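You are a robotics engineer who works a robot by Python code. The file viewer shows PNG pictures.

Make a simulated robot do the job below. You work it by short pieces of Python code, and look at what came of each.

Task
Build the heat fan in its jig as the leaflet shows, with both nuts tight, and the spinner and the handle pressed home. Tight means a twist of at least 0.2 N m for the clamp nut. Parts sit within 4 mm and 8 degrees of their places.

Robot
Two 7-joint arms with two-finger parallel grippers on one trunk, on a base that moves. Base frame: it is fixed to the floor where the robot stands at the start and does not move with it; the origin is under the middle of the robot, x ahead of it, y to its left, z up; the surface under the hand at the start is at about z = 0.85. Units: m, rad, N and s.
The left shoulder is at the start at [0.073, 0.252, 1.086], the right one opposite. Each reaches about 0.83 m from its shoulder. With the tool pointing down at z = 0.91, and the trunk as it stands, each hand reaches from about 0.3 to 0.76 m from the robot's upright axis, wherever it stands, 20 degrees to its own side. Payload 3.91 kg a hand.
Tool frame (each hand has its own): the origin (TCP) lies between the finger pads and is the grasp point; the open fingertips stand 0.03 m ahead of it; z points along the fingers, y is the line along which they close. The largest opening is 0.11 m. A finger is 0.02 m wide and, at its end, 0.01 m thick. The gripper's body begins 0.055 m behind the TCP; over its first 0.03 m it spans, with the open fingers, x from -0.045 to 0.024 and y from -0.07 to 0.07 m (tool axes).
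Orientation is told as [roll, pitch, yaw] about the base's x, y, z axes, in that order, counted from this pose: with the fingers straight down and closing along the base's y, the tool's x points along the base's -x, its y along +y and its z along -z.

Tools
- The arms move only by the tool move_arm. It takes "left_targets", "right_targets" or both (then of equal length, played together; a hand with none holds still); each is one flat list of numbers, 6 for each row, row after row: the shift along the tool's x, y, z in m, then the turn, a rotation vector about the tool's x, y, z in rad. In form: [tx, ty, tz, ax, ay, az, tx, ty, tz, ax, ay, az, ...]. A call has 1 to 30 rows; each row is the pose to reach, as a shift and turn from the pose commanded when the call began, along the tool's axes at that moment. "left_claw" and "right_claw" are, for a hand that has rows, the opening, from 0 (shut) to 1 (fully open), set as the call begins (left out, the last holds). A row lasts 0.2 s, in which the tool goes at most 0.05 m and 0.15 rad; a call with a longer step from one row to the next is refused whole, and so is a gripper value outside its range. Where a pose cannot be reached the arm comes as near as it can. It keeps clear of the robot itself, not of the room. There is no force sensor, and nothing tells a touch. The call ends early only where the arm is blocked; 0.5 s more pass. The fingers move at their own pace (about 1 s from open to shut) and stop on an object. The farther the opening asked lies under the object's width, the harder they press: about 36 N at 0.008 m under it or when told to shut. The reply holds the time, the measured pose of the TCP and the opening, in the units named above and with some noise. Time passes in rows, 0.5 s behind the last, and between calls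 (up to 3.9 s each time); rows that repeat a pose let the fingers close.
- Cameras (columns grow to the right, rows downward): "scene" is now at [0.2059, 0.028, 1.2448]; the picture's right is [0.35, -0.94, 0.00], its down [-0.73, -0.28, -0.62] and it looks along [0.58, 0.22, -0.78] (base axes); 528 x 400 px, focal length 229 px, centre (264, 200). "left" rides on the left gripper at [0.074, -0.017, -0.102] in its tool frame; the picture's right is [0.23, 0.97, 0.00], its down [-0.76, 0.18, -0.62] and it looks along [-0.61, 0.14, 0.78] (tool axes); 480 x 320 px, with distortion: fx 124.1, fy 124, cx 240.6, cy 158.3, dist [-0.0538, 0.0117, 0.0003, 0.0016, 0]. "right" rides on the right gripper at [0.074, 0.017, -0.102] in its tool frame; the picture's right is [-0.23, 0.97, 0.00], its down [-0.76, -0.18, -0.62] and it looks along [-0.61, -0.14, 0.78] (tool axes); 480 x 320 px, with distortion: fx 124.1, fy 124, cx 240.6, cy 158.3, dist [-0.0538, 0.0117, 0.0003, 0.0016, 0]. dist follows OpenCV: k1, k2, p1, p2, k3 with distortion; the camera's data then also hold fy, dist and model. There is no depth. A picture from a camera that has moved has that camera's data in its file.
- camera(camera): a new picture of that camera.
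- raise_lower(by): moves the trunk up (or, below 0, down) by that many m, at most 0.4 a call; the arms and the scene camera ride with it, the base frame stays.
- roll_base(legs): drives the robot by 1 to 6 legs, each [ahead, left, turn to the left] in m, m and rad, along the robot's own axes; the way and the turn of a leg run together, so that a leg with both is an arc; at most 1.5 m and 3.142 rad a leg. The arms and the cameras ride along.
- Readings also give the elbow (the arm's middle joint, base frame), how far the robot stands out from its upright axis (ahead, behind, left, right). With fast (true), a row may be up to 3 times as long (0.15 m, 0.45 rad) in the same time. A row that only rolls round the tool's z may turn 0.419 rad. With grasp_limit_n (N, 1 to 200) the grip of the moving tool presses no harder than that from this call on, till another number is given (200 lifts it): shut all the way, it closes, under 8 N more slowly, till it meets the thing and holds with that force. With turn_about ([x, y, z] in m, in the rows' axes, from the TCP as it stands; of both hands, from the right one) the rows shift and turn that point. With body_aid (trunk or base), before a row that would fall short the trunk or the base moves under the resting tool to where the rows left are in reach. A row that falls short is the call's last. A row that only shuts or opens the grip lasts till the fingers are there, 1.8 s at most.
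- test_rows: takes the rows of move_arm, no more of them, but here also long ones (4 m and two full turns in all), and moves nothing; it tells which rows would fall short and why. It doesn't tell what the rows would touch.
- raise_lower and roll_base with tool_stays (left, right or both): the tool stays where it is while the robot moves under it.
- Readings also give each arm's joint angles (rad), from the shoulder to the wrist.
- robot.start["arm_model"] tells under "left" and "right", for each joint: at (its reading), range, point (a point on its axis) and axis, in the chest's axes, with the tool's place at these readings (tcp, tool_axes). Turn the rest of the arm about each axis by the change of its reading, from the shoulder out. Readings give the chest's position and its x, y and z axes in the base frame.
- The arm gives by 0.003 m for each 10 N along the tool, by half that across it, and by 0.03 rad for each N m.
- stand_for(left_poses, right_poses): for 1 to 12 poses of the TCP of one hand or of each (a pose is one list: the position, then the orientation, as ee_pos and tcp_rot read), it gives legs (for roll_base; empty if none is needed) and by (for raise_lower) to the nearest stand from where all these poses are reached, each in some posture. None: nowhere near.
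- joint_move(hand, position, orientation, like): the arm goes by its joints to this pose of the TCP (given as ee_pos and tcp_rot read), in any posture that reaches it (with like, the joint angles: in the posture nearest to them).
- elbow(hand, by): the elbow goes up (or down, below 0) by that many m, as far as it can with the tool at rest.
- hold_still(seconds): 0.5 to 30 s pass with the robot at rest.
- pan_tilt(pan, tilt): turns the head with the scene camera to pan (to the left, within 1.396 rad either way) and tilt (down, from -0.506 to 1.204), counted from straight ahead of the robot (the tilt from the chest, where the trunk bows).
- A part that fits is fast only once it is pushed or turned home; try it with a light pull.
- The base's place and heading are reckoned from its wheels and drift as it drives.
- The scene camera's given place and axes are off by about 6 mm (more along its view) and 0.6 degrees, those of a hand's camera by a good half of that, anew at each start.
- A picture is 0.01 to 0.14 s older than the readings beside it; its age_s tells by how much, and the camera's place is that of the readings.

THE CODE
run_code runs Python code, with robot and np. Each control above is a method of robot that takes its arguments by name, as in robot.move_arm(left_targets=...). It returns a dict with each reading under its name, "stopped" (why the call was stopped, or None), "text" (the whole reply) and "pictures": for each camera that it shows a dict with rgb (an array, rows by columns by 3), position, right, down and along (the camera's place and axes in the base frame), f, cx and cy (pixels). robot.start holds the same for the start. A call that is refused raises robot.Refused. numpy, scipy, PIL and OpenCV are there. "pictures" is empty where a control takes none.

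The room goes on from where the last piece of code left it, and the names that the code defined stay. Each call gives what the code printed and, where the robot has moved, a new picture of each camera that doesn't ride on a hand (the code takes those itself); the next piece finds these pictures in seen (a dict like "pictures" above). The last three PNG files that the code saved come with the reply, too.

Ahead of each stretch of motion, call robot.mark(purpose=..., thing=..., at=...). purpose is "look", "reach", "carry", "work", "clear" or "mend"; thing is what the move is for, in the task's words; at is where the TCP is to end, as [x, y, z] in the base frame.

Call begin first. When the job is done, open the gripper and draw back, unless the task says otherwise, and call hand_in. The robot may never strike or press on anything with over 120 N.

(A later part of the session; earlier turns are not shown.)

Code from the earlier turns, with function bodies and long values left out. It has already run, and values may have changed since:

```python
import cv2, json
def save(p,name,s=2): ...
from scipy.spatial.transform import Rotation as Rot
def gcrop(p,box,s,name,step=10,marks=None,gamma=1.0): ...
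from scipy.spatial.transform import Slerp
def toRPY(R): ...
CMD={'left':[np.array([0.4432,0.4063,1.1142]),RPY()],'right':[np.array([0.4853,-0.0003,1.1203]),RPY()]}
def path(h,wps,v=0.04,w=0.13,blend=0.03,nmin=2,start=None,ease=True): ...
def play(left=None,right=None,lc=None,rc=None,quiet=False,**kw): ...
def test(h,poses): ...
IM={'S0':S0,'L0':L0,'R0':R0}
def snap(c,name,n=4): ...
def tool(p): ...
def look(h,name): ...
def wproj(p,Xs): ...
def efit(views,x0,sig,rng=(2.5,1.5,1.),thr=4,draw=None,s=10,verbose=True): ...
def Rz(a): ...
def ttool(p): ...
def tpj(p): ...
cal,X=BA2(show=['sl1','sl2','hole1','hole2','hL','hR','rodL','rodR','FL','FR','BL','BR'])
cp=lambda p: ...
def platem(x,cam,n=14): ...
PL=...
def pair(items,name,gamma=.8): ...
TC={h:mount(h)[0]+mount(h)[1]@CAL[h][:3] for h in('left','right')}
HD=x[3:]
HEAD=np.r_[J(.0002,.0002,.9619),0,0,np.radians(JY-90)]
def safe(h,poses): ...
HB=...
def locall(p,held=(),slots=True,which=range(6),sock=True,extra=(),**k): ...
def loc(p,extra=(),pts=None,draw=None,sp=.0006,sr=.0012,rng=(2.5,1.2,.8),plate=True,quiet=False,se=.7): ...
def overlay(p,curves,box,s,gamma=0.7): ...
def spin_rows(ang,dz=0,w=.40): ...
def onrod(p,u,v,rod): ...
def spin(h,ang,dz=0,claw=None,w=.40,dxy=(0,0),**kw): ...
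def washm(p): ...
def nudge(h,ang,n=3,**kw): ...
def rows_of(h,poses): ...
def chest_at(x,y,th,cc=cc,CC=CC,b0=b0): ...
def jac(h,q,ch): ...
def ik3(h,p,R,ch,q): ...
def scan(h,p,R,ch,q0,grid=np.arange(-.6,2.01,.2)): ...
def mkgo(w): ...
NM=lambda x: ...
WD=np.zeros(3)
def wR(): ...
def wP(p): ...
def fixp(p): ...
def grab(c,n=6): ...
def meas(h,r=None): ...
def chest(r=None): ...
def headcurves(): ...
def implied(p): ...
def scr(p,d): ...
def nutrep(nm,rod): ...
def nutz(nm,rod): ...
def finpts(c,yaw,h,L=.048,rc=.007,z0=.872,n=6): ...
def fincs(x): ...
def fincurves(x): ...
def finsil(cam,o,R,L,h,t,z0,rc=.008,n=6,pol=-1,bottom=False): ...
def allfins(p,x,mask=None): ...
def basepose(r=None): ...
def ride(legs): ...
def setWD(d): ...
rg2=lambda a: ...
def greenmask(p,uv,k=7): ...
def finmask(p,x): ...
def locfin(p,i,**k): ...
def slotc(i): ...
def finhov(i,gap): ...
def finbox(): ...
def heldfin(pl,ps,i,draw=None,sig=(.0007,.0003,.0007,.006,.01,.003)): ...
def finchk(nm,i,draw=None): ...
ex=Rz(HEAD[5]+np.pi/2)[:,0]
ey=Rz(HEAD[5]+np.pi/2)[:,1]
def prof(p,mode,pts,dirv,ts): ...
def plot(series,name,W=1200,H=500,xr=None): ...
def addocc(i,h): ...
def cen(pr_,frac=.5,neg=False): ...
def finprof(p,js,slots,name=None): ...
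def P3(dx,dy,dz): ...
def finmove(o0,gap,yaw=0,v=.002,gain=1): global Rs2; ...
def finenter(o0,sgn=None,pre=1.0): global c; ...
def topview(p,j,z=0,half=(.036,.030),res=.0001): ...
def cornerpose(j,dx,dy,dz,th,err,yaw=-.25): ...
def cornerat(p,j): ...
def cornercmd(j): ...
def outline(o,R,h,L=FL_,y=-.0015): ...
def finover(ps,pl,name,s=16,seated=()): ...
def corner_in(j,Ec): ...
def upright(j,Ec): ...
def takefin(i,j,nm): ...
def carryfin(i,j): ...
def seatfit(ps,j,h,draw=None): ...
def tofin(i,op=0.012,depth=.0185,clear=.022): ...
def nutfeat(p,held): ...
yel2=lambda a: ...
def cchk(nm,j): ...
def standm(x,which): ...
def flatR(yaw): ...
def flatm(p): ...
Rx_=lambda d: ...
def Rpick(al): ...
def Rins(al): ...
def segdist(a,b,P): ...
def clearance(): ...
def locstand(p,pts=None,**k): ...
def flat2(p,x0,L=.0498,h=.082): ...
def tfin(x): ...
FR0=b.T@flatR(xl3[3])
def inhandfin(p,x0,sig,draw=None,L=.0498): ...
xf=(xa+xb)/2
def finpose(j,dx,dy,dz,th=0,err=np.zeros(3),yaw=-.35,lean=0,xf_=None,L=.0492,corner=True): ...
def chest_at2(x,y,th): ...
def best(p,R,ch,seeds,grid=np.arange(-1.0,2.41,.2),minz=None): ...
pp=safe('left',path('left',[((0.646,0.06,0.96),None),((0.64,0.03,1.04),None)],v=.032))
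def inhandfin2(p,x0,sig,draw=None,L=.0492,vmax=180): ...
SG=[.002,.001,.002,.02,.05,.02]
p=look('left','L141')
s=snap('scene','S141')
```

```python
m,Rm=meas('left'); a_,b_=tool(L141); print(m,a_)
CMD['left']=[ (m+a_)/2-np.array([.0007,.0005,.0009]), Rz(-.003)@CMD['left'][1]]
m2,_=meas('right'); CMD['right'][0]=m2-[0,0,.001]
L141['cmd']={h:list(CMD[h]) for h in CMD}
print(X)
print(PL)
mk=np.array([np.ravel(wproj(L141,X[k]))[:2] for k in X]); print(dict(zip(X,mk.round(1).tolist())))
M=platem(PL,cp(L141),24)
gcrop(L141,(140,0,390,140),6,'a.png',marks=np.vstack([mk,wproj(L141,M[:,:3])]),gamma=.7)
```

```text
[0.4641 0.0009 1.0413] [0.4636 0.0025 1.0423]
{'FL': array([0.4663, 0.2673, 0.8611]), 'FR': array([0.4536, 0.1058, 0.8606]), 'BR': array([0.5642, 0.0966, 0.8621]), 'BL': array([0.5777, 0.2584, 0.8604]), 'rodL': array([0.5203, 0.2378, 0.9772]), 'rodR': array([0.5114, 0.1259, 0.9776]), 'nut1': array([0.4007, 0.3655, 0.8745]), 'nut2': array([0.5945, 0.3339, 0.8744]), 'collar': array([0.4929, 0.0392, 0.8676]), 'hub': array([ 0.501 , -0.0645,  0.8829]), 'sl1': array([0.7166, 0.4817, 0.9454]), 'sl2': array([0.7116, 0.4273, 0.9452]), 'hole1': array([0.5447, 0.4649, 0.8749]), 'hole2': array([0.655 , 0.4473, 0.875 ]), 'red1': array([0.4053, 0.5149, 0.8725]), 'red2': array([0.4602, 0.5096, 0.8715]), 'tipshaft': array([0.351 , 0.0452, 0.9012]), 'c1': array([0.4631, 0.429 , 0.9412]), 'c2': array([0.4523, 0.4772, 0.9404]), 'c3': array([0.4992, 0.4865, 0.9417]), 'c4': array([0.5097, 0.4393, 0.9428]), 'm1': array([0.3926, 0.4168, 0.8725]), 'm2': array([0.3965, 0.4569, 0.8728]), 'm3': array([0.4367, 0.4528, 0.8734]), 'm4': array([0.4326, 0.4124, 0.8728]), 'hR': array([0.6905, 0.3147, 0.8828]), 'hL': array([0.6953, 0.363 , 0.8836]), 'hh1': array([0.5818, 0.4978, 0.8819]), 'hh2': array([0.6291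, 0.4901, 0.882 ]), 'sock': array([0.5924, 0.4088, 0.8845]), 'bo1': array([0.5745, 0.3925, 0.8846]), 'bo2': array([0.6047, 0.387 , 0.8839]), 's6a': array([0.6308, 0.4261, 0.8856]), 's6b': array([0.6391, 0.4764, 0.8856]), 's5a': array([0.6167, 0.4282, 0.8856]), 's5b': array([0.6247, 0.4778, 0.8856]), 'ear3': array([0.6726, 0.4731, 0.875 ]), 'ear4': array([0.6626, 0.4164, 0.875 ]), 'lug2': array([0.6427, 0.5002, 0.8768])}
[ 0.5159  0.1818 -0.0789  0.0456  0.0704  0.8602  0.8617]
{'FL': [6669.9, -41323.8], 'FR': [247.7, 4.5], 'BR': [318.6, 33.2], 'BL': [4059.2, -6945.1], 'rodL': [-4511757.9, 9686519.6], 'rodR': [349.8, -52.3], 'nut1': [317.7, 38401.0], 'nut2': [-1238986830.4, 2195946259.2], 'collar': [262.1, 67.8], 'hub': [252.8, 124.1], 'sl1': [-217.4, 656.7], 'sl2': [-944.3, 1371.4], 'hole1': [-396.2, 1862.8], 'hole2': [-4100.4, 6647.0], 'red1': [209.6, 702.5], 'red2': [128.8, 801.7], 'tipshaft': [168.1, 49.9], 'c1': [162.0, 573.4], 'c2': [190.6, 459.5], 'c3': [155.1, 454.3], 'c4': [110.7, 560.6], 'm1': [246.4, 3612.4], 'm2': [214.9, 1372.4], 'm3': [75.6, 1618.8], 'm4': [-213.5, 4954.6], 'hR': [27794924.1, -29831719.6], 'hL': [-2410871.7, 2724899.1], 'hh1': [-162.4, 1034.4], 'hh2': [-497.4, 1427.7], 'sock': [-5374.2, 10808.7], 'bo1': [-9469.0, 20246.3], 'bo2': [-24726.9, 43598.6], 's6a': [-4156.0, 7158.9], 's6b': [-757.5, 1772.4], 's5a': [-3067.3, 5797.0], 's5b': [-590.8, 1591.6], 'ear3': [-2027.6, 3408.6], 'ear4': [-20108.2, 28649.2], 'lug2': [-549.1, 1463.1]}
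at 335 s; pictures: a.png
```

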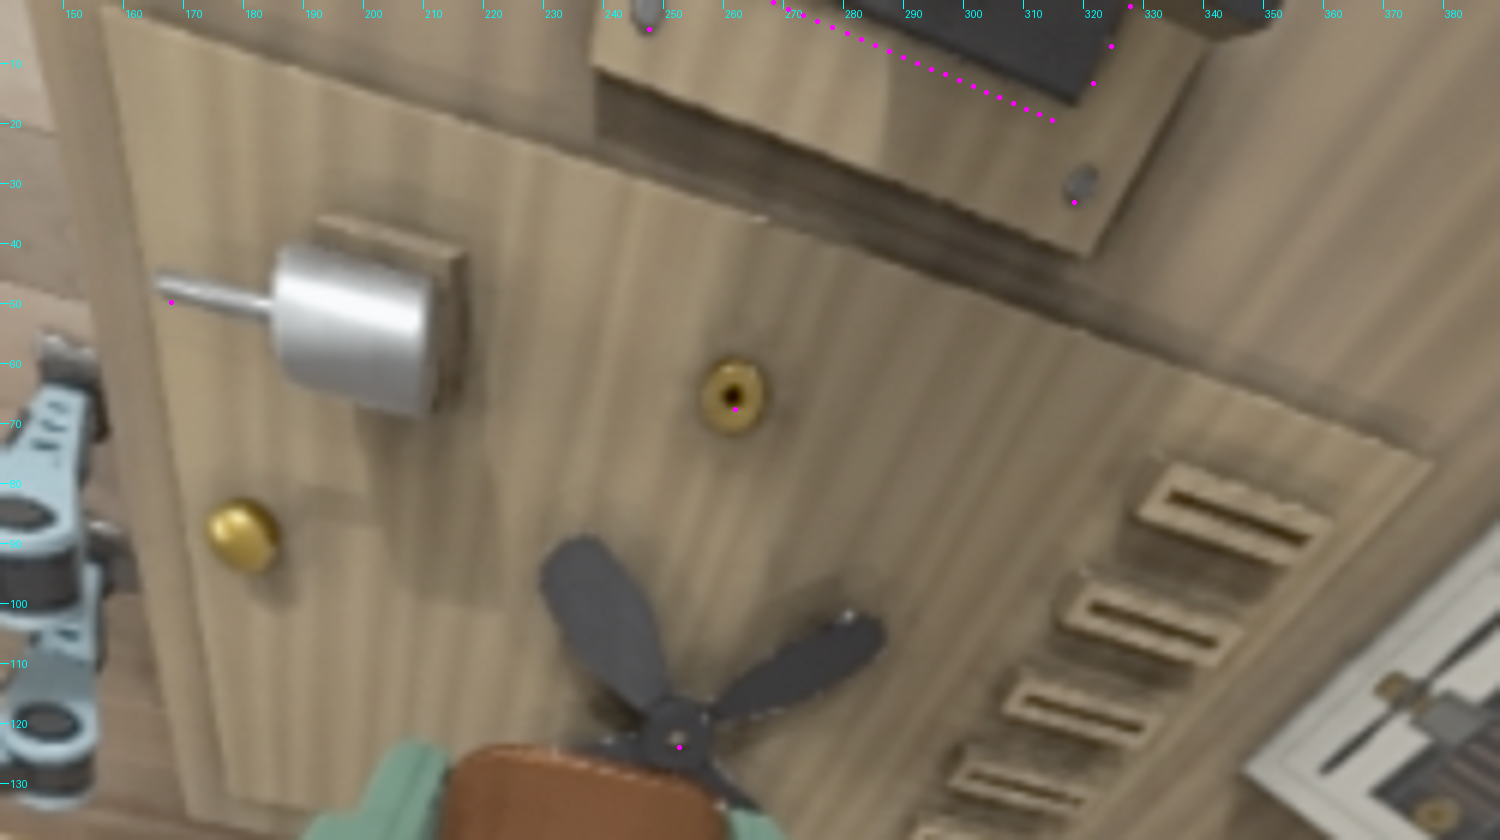

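```python
p=L141
pts={'collar':(261.5,65.6),'hub':(252.4,122.5),'BR':(319.7,30.5),'tipshaft':(165.6,46.7)}
loc(p,[],pts=pts,plate=False,sp=.006,sr=.004,rng=(1,))
M=platem(PL,cp(p),24); uv=wproj(p,M[:,:3]); m=(uv[:,0]>250)&(uv[:,0]<340)&(uv[:,1]>1)&(uv[:,1]<30)
import copy
e1=p['e'].copy()
gcrop(p,(140,0,390,140),6,'a.png',marks=np.vstack([wproj(p,np.array([X[k] for k in pts])),uv[m]]),gamma=.7)
print(implied(p))
```

```text
L141 shift [ 1.6 -2.3 -1.6] [-0.0039  0.0001  0.0031] n [] med px 0.53 [[0.2, 0.0], [-0.1, 0.5], [-0.3, -0.3], [0.2, -0.1]]
  true tool [ 0.4654 -0.0002  1.0411] [  0.34 -10.31 -93.48] minus cmd [ 2.3 -1.3  0.1]
(array([ 0.0013, -0.0028, -0.002 ]), array([-0.0039,  0.0001,  0.0031]))
at 335 s; pictures: a.png
```

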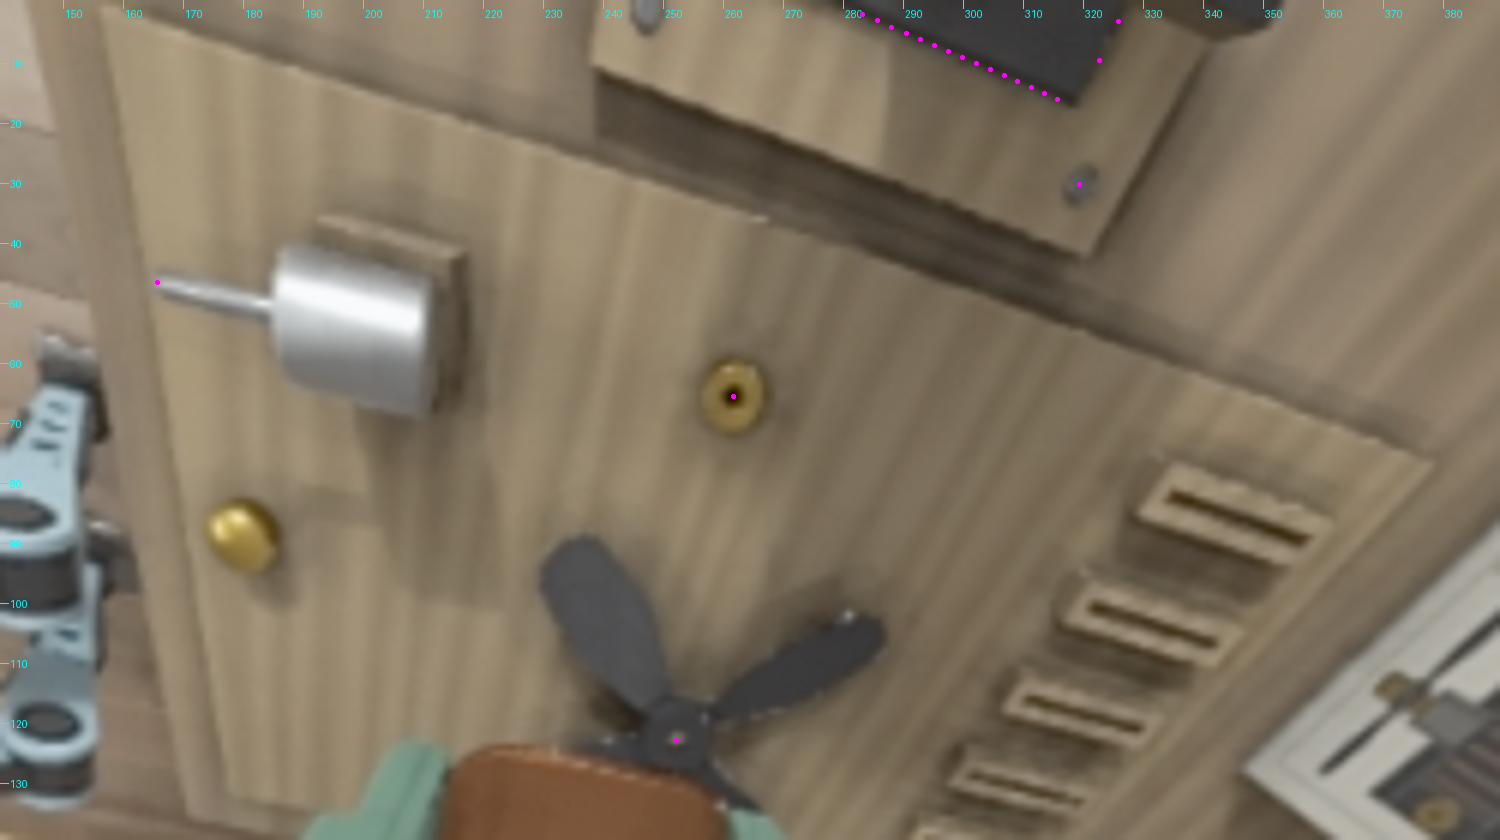

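```python
setWD(np.array([.0015,-.002,0]))
for k in list(IM)[-14:]:
    p=IM[k]; print(k,p['cam'],np.round(p['cmd']['left'][0],4),np.round(np.degrees(toRPY(p['cmd']['left'][1])),1),p['read']['left_opening'],p['read']['time_s'], 'e' in p)
```

```text
S133 scene [0.6381 0.034  0.9315] [  0.    0.  -93.4] 0.0641 320.5 False
L134 left [0.6387 0.035  0.901 ] [  0.   0. -94.] 0.0495 323.6 True
L135 left [0.6464 0.0606 0.901 ] [  0.   0. -94.] 0.0495 325.3 True
S135 scene [0.6464 0.0606 0.901 ] [  0.   0. -94.] 0.0495 325.3 True
L136 left [0.6462 0.0644 0.894 ] [  0.  -10.  -93.9] 0.0608 328.6 True
S136 scene [0.6462 0.0644 0.894 ] [  0.  -10.  -93.9] 0.0608 328.6 True
L137 left [0.6462 0.0644 0.894 ] [  0.  -10.  -93.9] 0.0491 329.6 True
L138 left [0.6462 0.0644 0.914 ] [  0.  -10.  -93.9] 0.0491 331.1 False
L139 left [0.6462 0.0644 0.914 ] [  0.  -10.  -93.9] 0.0491 331.1 False
S139 scene [0.6462 0.0644 0.914 ] [  0.  -10.  -93.9] 0.0491 331.1 False
R139 right [0.6462 0.0644 0.914 ] [  0.  -10.  -93.9] 0.0491 331.1 False
L140 left [0.64 0.03 1.04] [  0.  -10.  -93.9] 0.0491 332.7 False
L141 left [0.4631 0.0012 1.0409] [  0. -10. -94.] 0.0491 334.5 True
S141 scene [0.4694 0.0054 1.04  ] [  0.  -10.  -93.8] 0.0491 334.5 False
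at 335 s; pictures: none, as the robot has not moved
```

```python
def gm(p,uv,k=5,vmax=180):
    g=cv2.dilate(((p['rgb'][...,1].astype(int)-p['rgb'][...,0])>4).astype(np.uint8),np.ones((k,k)))
    return (g[uv[:,1].round().astype(int).clip(0,319),uv[:,0].round().astype(int).clip(0,479)]==0)&(uv[:,1]<vmax)
def inhand3(p,x0,sig,draw=None):
    f=lambda x:finsil(TC['left'],*tfin(x),x[6],x[7],.003,.002,n=14,rc=.011,bottom=True); M=f(x0); m=gm(p,tpj(p)(0,M[:,:3]))
    return efit([(p,rg2,lambda x:f(x)[m],tpj(p))],x0,sig,rng=(2,1.2,1),thr=3,draw=draw)
np.set_printoptions(precision=5)
for p in (L136,L137):
    a,b=ttool(p); print(a,np.degrees(toRPY(b)), 'tool z of plane z=.8735 at tool x=-.062:', (0.8735-a[2]-b[2,0]*-.062)/b[2,2])
x8=np.r_[xf,.0495,.082]
for p in (L136,L137,L138,L139,L140,L141):
    inhand3(p,x8,[.003,.002,.0003,.005,.003,.03,.003,.003])
print()
for p in (L136,L137,L138,L139,L140,L141):
    inhand3(p,x8,[.003,.002,.003,.01,.05,.03,.00001,.00001])
pair([(L137,(200,115,270,185),11),(L141,(200,115,270,185),11)],'a.png')
```

```text
[0.64592 0.06375 0.89425] [ -0.0116   -9.85175 -93.43333] tool z of plane z=.8735 at tool x=-.062: 0.03183045323678953
[0.64582 0.06369 0.89423] [  0.25149 -10.13424 -93.55213] tool z of plane z=.8735 at tool x=-.062: 0.03214248348259741
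fit [-0.06249 -0.00009  0.03151 -0.00413  0.00329 -0.0007   0.04979  0.08215] sd [0.00035 0.00015 0.0003  0.00463 0.00297 0.00355 0.0002  0.00032] n [55] rms px 0.25
fit [-0.06219 -0.00034  0.03152 -0.00202  0.0036  -0.00849  0.04985  0.08168] sd [0.00034 0.00017 0.0003  0.00457 0.00303 0.00557 0.00022 0.00031] n [47] rms px 0.22
fit [-0.06215 -0.0006   0.03152 -0.00275  0.00403  0.00095  0.04972  0.08161] sd [0.00034 0.00018 0.0003  0.00464 0.00311 0.00598 0.00024 0.00032] n [47] rms px 0.27
fit [-0.06211 -0.00032  0.03152 -0.00409  0.00376 -0.00921  0.05009  0.08157] sd [0.00034 0.00017 0.0003  0.00477 0.00305 0.00565 0.00023 0.00031] n [47] rms px 0.24
fit [-0.06174 -0.00043  0.03153 -0.00302  0.00367 -0.0079   0.04962  0.08115] sd [0.00034 0.00017 0.0003  0.00464 0.00304 0.00594 0.00023 0.00031] n [47] rms px 0.25
fit [-0.06183 -0.00025  0.03153 -0.00154  0.00337 -0.00637  0.0496   0.0814 ] sd [0.00034 0.00018 0.0003  0.00459 0.003   0.00576 0.00025 0.00031] n [45] rms px 0.19

fit [-0.06193 -0.00015  0.03099 -0.00677  0.0074  -0.00063  0.0495   0.082  ] sd [0.0003  0.00015 0.00028 0.00712 0.00423 0.00352 0.00001 0.00001] n [55] rms px 0.24
fit [-0.06164 -0.0004   0.03102 -0.0024   0.01642 -0.00932  0.0495   0.082  ] sd [0.00036 0.00018 0.00033 0.00732 0.00482 0.0057  0.00001 0.00001] n [47] rms px 0.21
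fit [-0.06175 -0.00063  0.03119 -0.00396  0.01652 -0.00084  0.0495   0.082  ] sd [0.00039 0.00018 0.00036 0.00762 0.0052  0.00627 0.00001 0.00001] n [47] rms px 0.26
fit [-0.06112 -0.00038  0.03062 -0.00883  0.02373 -0.01239  0.0495   0.082  ] sd [0.00036 0.00017 0.00033 0.00787 0.00481 0.00584 0.00001 0.00001] n [47] rms px 0.22
fit [-0.06171 -0.00043  0.03154 -0.00616  0.02015 -0.01115  0.0495   0.082  ] sd [0.00037 0.00018 0.00034 0.00771 0.00494 0.00621 0.00001 0.00001] n [47] rms px 0.24
fit [-0.06193 -0.00026  0.03164 -0.00095  0.01353 -0.00678  0.0495   0.082  ] sd [0.00039 0.00019 0.00036 0.00741 0.00515 0.00604 0.00001 0.00001] n [45] rms px 0.17
at 335 s; pictures: a.png
```

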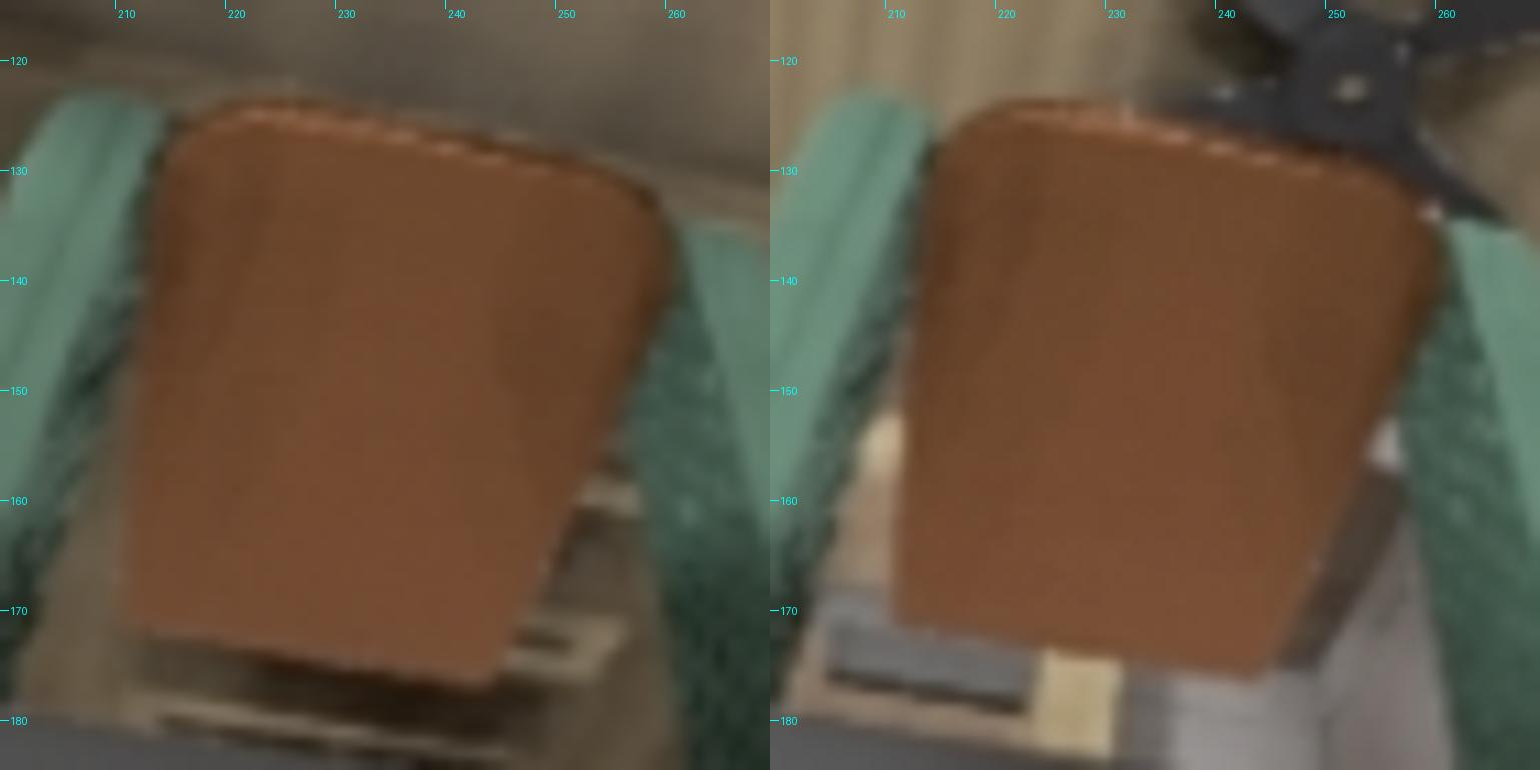

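```python
xref=inhand3(L137,np.r_[-.0624,-.0003,.0318,-.002,.002,-.005,.0498,.082],[.003,.002,.0001,.003,.002,.03,.003,.003])
PIV=np.array([0,-.00035,.0205])
def xpiv(y):
    o,F=tfin(xref); D=Rot.from_rotvec([0,y[0],0]).as_matrix()@Rot.from_rotvec(F[:,1]*y[1]).as_matrix()
    return np.r_[PIV+D@(o-PIV)+F[:,2]*y[2]+F[:,0]*y[3],Rot.from_matrix(D@F@FR0.T).as_rotvec()]
def inhand4(p,draw=None,sides=True,y0=np.zeros(4)):
    f=lambda y:finsil(TC['left'],*tfin(xpiv(y)),xref[6],xref[7],.003,.002,n=14,rc=.011,bottom=True); M=f(y0); m=gm(p,tpj(p)(0,M[:,:3]))
    y=efit([(p,rg2,lambda y:f(y)[m],tpj(p))],y0,[.05,.03,.0003,.0002],rng=(2,1.2,1),thr=3,draw=draw); print('   bottom',xpiv(y)[:3]); return y
for p in (L137,L138,L139,L140,L141): y=inhand4(p)
xf=xpiv([.008,0,0,0]); print(xf)
Ez=np.zeros(3)
Pa,Ra=finpose(3,0,-75,70,L=.0498); Pb,_=finpose(3,0,0,72,L=.0498); Pc,Rc=finpose(3,0,0,30,L=.0498)
Rmid=Slerp([0,1],Rot.from_matrix([CMD['left'][1],Ra]))(.85).as_matrix()
pp=path('left',[(Pa,Rmid),(Pb,Ra),(Pc,Ra)],v=.035,w=.13,blend=.02); print(len(pp)); test('left',pp)
for P_,R_ in pp: print(np.round(P_+R_@xf[:3],3),end=' ')
```

```text
fit [-0.06249 -0.00032  0.0318  -0.00194  0.00229 -0.00832  0.04998  0.0818 ] sd [0.00018 0.00017 0.0001  0.0029  0.00201 0.00548 0.00019 0.00022] n [47] rms px 0.22
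fit [ 0.00026 -0.00004 -0.      -0.     ] sd [0.0019  0.00408 0.00007 0.00015] n [47] rms px 0.22
   bottom [-0.06249 -0.00032  0.03182]
fit [ 0.00159  0.00447 -0.00003  0.00013] sd [0.00195 0.00446 0.00008 0.00017] n [47] rms px 0.28
   bottom [-0.0625  -0.00047  0.0319 ]
fit [ 0.00096 -0.00033 -0.00001  0.00001] sd [0.00187 0.00404 0.00008 0.00016] n [47] rms px 0.25
   bottom [-0.06248 -0.00029  0.03186]
fit [ 0.00638  0.00056  0.00003 -0.00003] sd [0.00187 0.00415 0.00008 0.00016] n [47] rms px 0.25
   bottom [-0.06238 -0.00038  0.03219]
fit [ 0.00371 -0.00163  0.00016  0.00006] sd [0.00186 0.00419 0.00007 0.00015] n [45] rms px 0.19
   bottom [-0.06229 -0.00016  0.032  ]
[-0.0624  -0.00032  0.0323  -0.00197  0.01029 -0.00831]
16
every row is in reach
[ 0.462 -0.063  1.019] [ 0.466 -0.053  1.018] [ 0.47  -0.041  1.017] [ 0.474 -0.028  1.016] [ 0.479 -0.015  1.017] [ 0.483 -0.001  1.018] [0.488 0.014 1.02 ] [0.492 0.029 1.022] [0.497 0.045 1.026] [0.502 0.061 1.031] [0.506 0.08  1.036] [0.51  0.106 1.041] [0.513 0.146 1.043] [0.515 0.173 1.034] [0.516 0.175 1.012] [0.516 0.175 1.003]
at 335 s; pictures: scene
```

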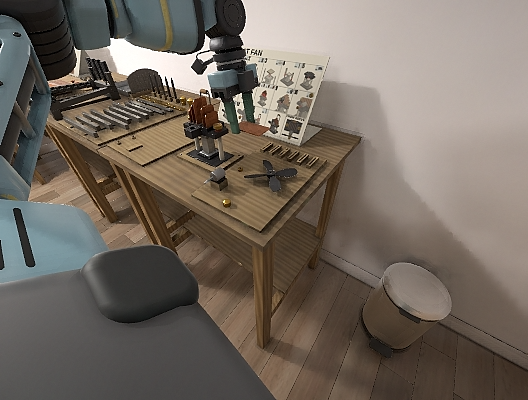

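```python
xf=xpiv([.004,0,0,0])
Pa,Ra=finpose(3,0,-70,76,L=.0498); Pb,_=finpose(3,0,0,80,L=.0498); Pc,Rc=finpose(3,0,0,46,L=.0498)
Rmid=Slerp([0,1],Rot.from_matrix([CMD['left'][1],Ra]))(.8).as_matrix()
pp=path('left',[(Pa,Rmid),(Pb,Ra)],v=.03,w=.13,blend=.02)
pp+=path('left',[(Pc,Ra)],v=.015,start=pp[-1])
safe('left',pp); r=play(left=pp); clearance()
p=look('left','L142'); save(p,'a.png',3); s=snap('scene','S142'); gcrop(s,(160,60,280,180),10,'b.png')
```

```text
left pos [0.5152 0.1558 1.0855] err mm [ 0.8  1.  -0.3] rot err [-0.001 -0.005  0.009] open 0.0491 q [-0.365, 2.414, 0.396, 1.218, 0.995, -1.691, -1.15]
t 338.4 stopped None chest [-0.1304, -0.3619, 1.0908] base [-0.1812, -0.3489, -0.246]
elbow [0.213 0.032 1.216] wrist [ 0.499 -0.031  1.12 ] forearm axis to fins 0.208
L142 tool [0.51393 0.15662 1.08545] [  0.17  79.49 -94.49] cmd-err mm [-0.4  1.8 -0.4] rot [-0.0007 -0.0052  0.0077]
at 338 s; pictures: scene, a.png, b.png
```

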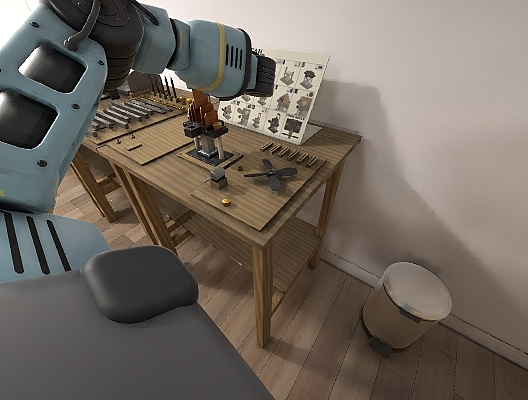

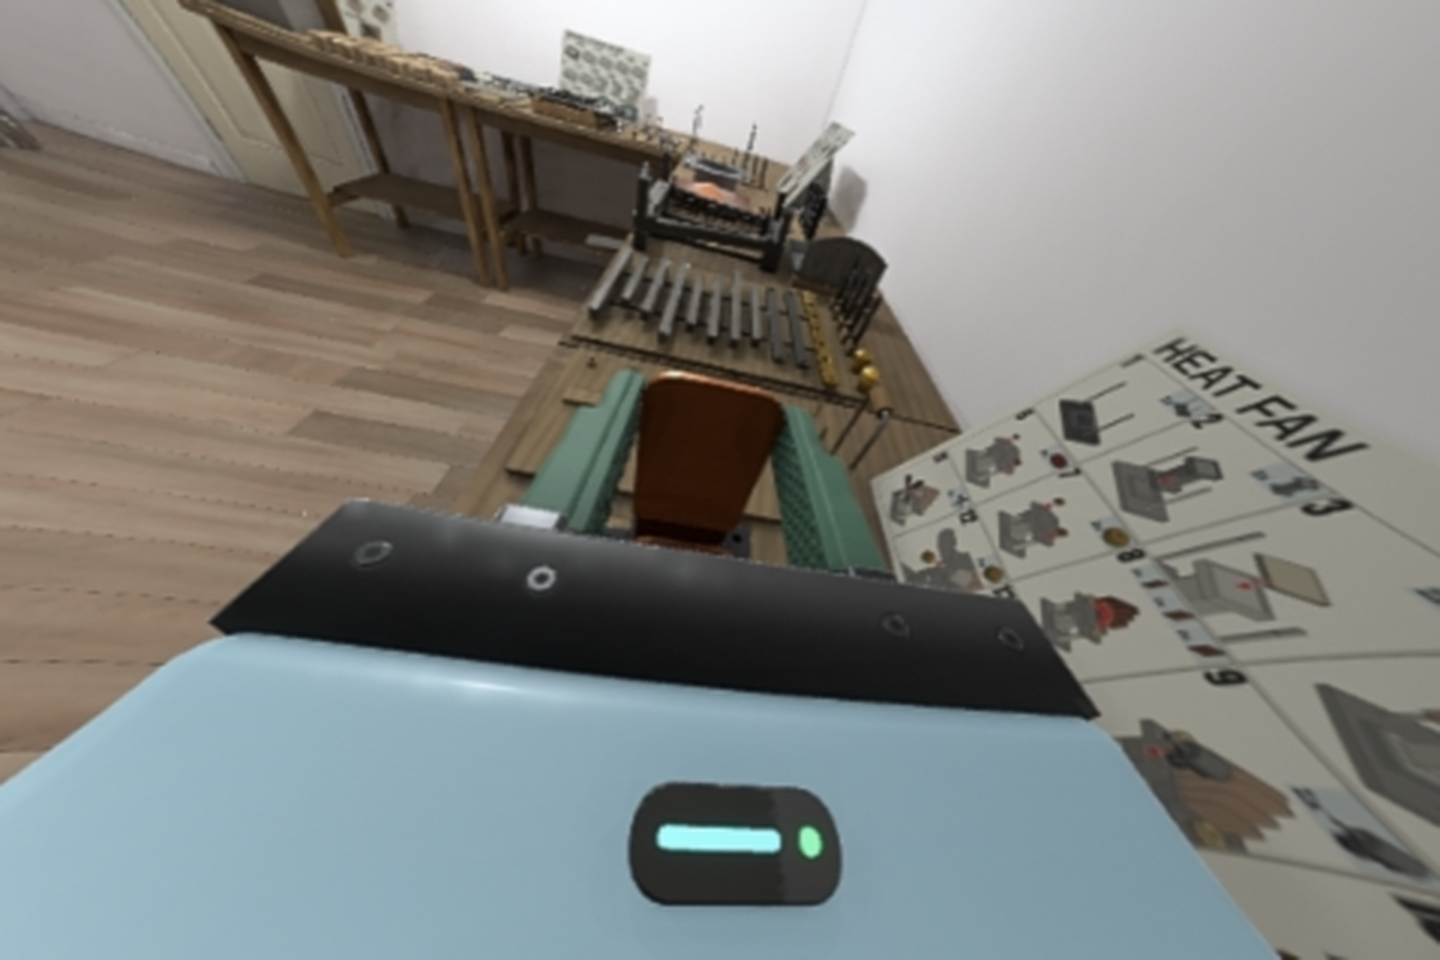

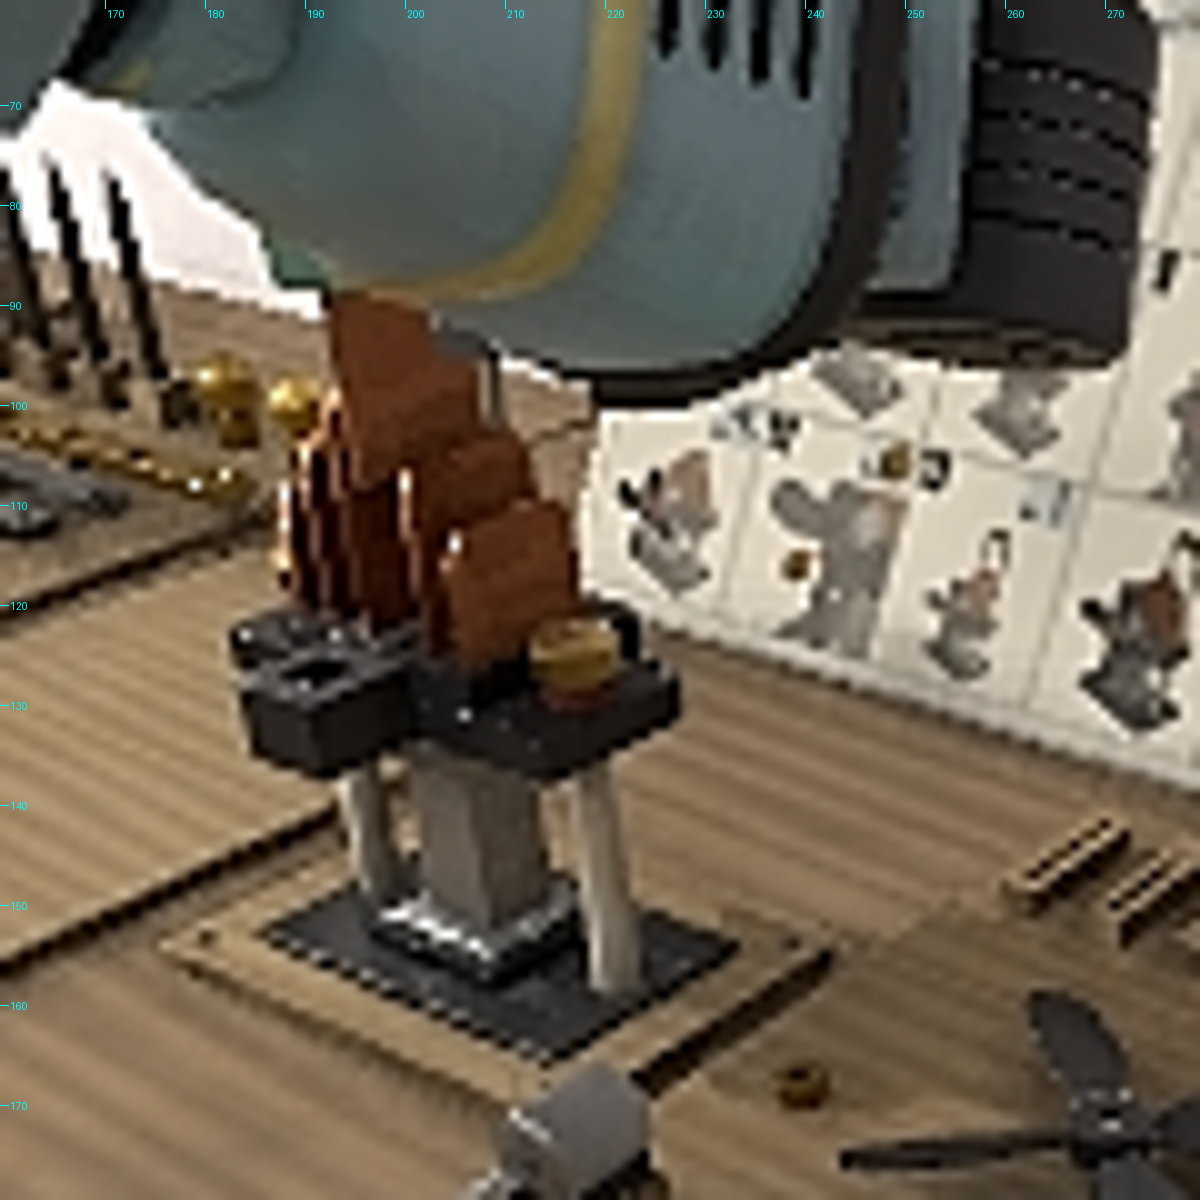

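```python
p=L142
def finworld(j,h,L=.0498): return (slotc(j)-[0,0,.011],Rz(HEAD[5]+np.pi/2),L,h)
def finout(o,R,L,h,rc=.010,y=0,n=8):
    P_=[[-L/2,y,z] for z in np.linspace(0,h-rc,n)]+[[-L/2+rc-rc*np.cos(t),y,h-rc+rc*np.sin(t)] for t in np.linspace(0,np.pi/2,5)]+[[s,y,h] for s in np.linspace(-L/2+rc,L/2-rc,n)]+[[L/2-rc+rc*np.sin(t),y,h-rc+rc*np.cos(t)] for t in np.linspace(0,np.pi/2,5)]+[[L/2,y,z] for z in np.linspace(h-rc,0,n)]+[[s,y,0] for s in np.linspace(L/2,-L/2,n)]
    return np.array(P_)@R.T+o
a,b=ttool(p); o_t,F_t=tfin(xf)
hole=lambda s:HEAD[:3]*[1,1,0]+ex*.0382+ey*.024*s+[0,0,.969]
cv=[finout(a+b@o_t,b@F_t,.05,.0818,y=-.0015),finout(*finworld(4,.0667),y=.0015),finout(*finworld(2,.0824),y=-.0015),[hole(1)+.003*np.array([np.cos(t),np.sin(t),0]) for t in np.linspace(0,6.28,10)],[X[k] for k in ('hR','hL','red1','red2','FL','BL')]]
overlay(p,cv,(160,105,310,195),10,gamma=.5).save('a.png')
y=inhand4(p)
s=S142; locall(s,slots=False,sp=.004,sr=.004,rng=(2,1.5,1))
cv=[finout(a+b@o_t,b@F_t,.05,.0818,y=-.0015),finout(*finworld(4,.0667),y=-.0015),finout(*finworld(5,.051),y=-.0015),finout(*finworld(2,.0824),y=-.0015)]
overlay(s,cv,(175,80,235,140),22,gamma=.6).save('b.png')
```

```text
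fit [-0.01017  0.00112  0.00067 -0.00077] sd [0.00211 0.00651 0.00007 0.00031] n [42] rms px 0.42
   bottom [-0.06194 -0.00116  0.03104]
S142 shift [ 0.9  1.1 -0.1] [ 0.0006  0.0001 -0.0002] n [66] med px 0.07
at 338 s; pictures: a.png, b.png
```

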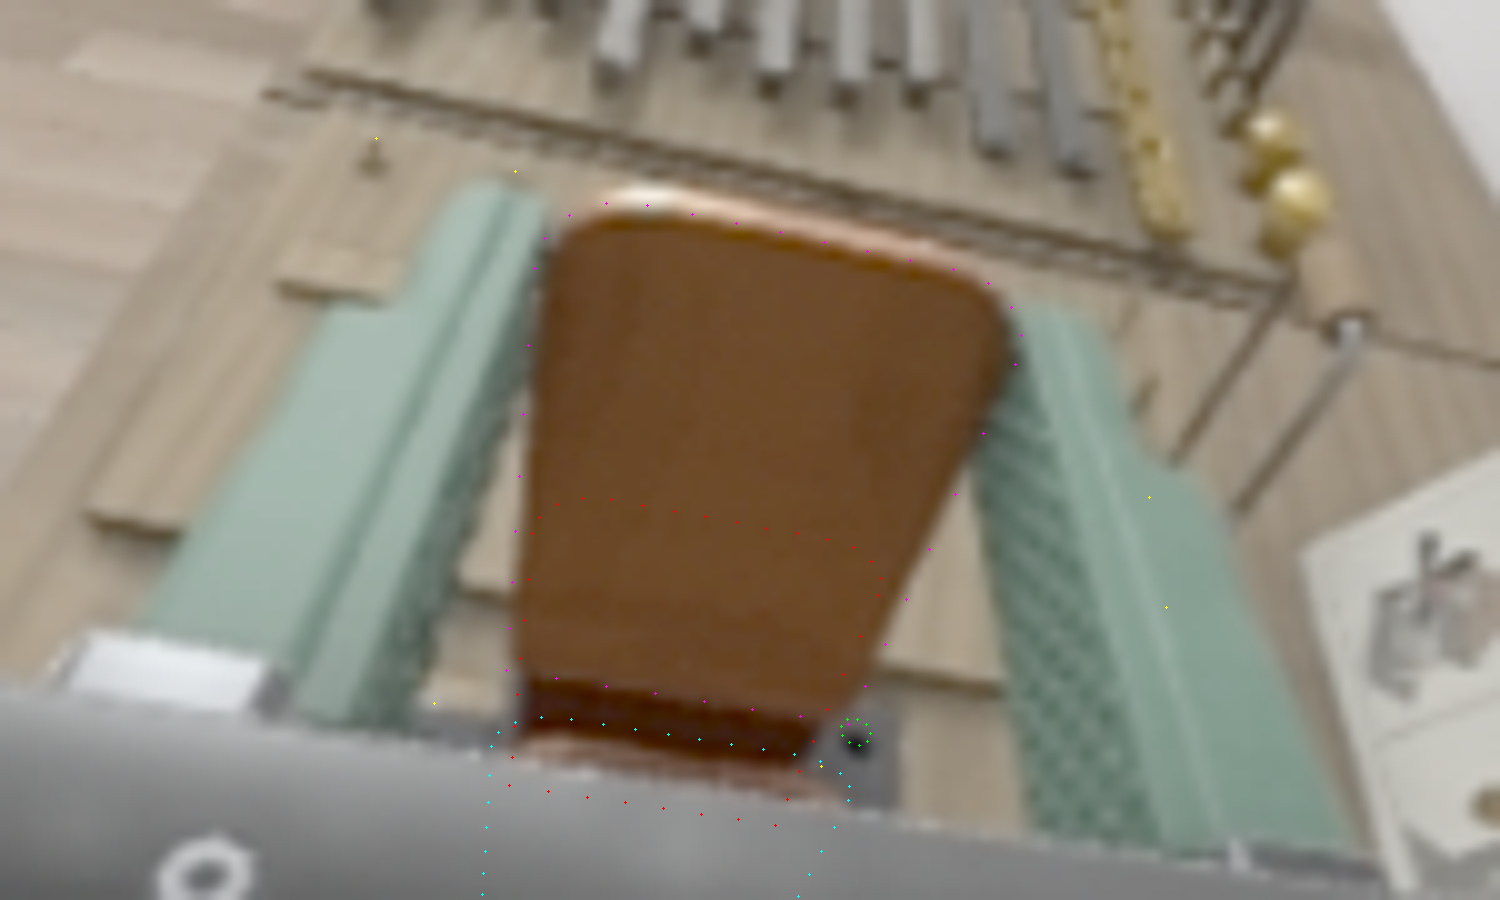

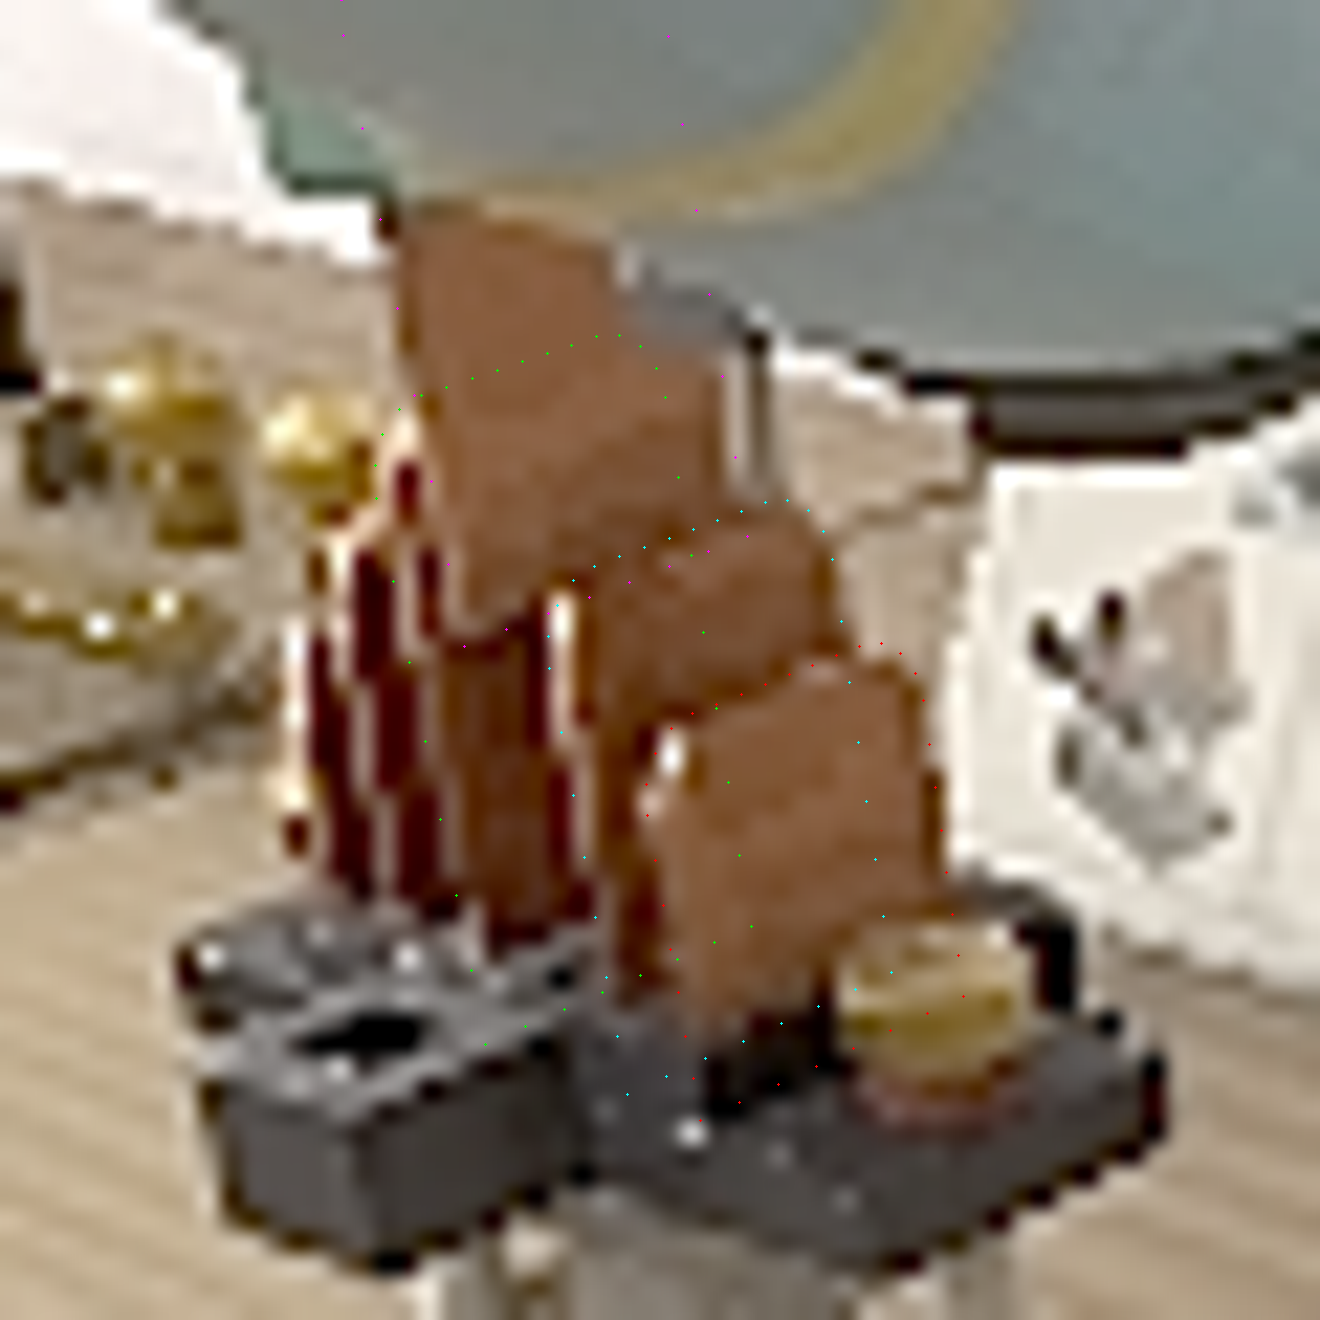

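```python
gcrop(p,(200,160,260,190),24,'a.png',gamma=.5,step=5)
img=p['rgb'].astype(float)
for u in (216,222,228,234,238): print(u,np.round(img[168:186,u,0]).astype(int))
sub=img[176:183,242:250].mean(2); w=np.clip(np.median(sub)-sub-4,0,None); print((w*np.arange(242,250)).sum()/w.sum(),(w*np.arange(176,183)[:,None]).sum()/w.sum(), wproj(p,hole(1)))
for u in (216,222,228,234,238):
    o,R,L,h=finworld(4,.0667); c=[wproj(p,np.array([o+R@[s,yy,h] for s in np.linspace(-.025,.025,20)])) for yy in (.0015,-.0015)]
    cb=tpj(p)(0,np.array([o_t+F_t@[s,-.0015,0] for s in np.linspace(-.025,.025,20)]))
    print(u,'j4 far/near top edge v',[round(float(np.interp(u,k[:,0],k[:,1])),2) for k in c],'held bottom',round(float(np.interp(u,cb[:,0],cb[:,1])),2))
```

```text
216 [ 45  45  43  42  40  21  16  17  15  17  40  84  72  76 114  98  92  89]
222 [46 44 44 44 42 39 20 17 16 16 18 36 53 47 65 88 84 81]
228 [42 42 43 45 43 41 37 23 16 16 16 16 26 45 50 79 93 87]
234 [42 42 42 42 44 44 44 36 19 16 15 16 18 34 52 50 79 84]
238 [42 42 42 42 42 42 44 42 30 18 15 14 14 24 51 62 52 82]
244.63533834586465 178.5845864661654 [[245.08679 177.70085]]
216 j4 far/near top edge v [176.32, 178.36] held bottom 172.44
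222 j4 far/near top edge v [177.28, 179.3] held bottom 173.4
228 j4 far/near top edge v [178.23, 180.24] held bottom 174.35
234 j4 far/near top edge v [179.17, 181.17] held bottom 175.29
238 j4 far/near top edge v [179.8, 181.79] held bottom 175.92
at 338 s; pictures: a.png
```

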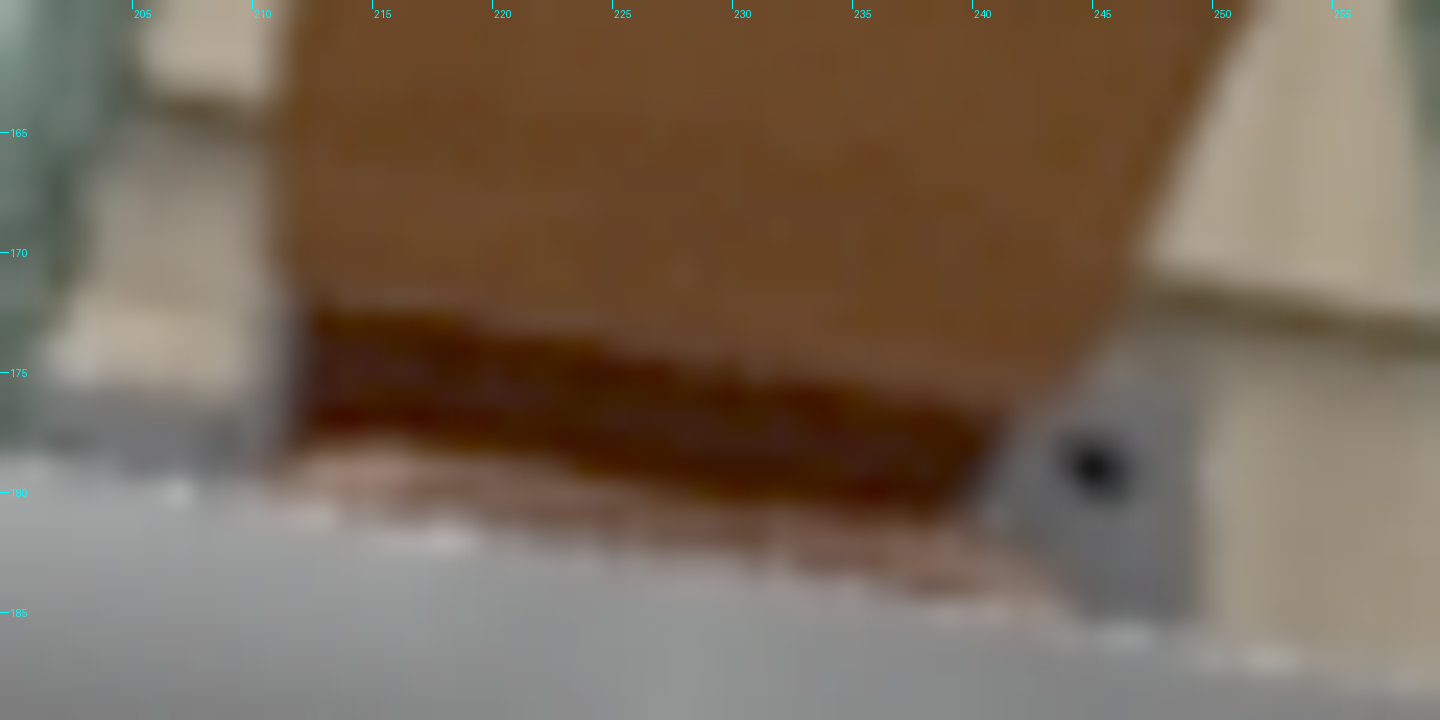

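```python
print(HB, HD)
Rh=Rz(HEAD[5])
def hw(a,b,z): return HEAD[:3]+Rh@[a,b,z]
cv=[]
for lo,hi in HB:
    Q=[(lo[0],lo[1]),(hi[0],lo[1]),(hi[0],hi[1]),(lo[0],hi[1])]
    cv.append([hw(*(np.array(Q[i])*(1-t)+np.array(Q[(i+1)%4])*t),hi[2]) for i in range(4) for t in np.linspace(0,1,25)])
overlay(p,cv,(195,160,260,190),24,gamma=.5).save('a.png')
for u in (202,204,206,208): print(u,np.round(img[171:180,u,0]-img[171:180,u,2]).astype(int),np.round(img[171:180,u,0]).astype(int))
for v in (175,178,181,183): print(v,np.round(img[v,245:254,0]-img[v,245:254,2]).astype(int))
for k in ('L133','L131','L129','L127','L125'):
    if k in IM: print(k,IM[k]['cmd']['left'][0])
```

```text
[([-0.0695, -0.029, -0.015], [0.0695, 0.029, 0]), ([-0.041, -0.029, 0], [0.041, 0.029, 0.0107]), ([-0.0155, -0.067, -0.015], [0.0155, -0.029, 0.0107]), ([-0.033, 0.029, -0.015], [0.033, 0.048, 0.007])] [ 0.01399  0.00162  0.02501  0.01069 -0.04786  0.00801]
202 [ 7 13 15 12  6  0 -2 -2 -1] [ 32  52  69 100  89  58  51  41  80]
204 [25 31 35 29 18  5  0 -2 -2] [ 88 105 126 125 103  63  54  53  71]
206 [32 36 40 37 25 13  3 -2 -2] [ 94 100 126 126 107  71  55  52  56]
208 [31 33 35 35 28 15  5  0 -1] [101  99 112 117 110  78  51  44  50]
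175 [20 14 11 12 14 18 23 24 24]
178 [ 1  0  0  2  8 19 27 32 31]
181 [ 0  0  0  2  9 19 28 32 33]
183 [ 0 -1 -1  2  9 20 29 32 32]
L133 [0.63808 0.03402 0.9315 ]
L131 [ 0.63929 -0.13583  0.96412]
L129 [0.51476 0.16174 1.04574]
L127 [0.50721 0.16255 1.05725]
L125 [0.64895 0.00513 0.94524]
at 338 s; pictures: a.png
```

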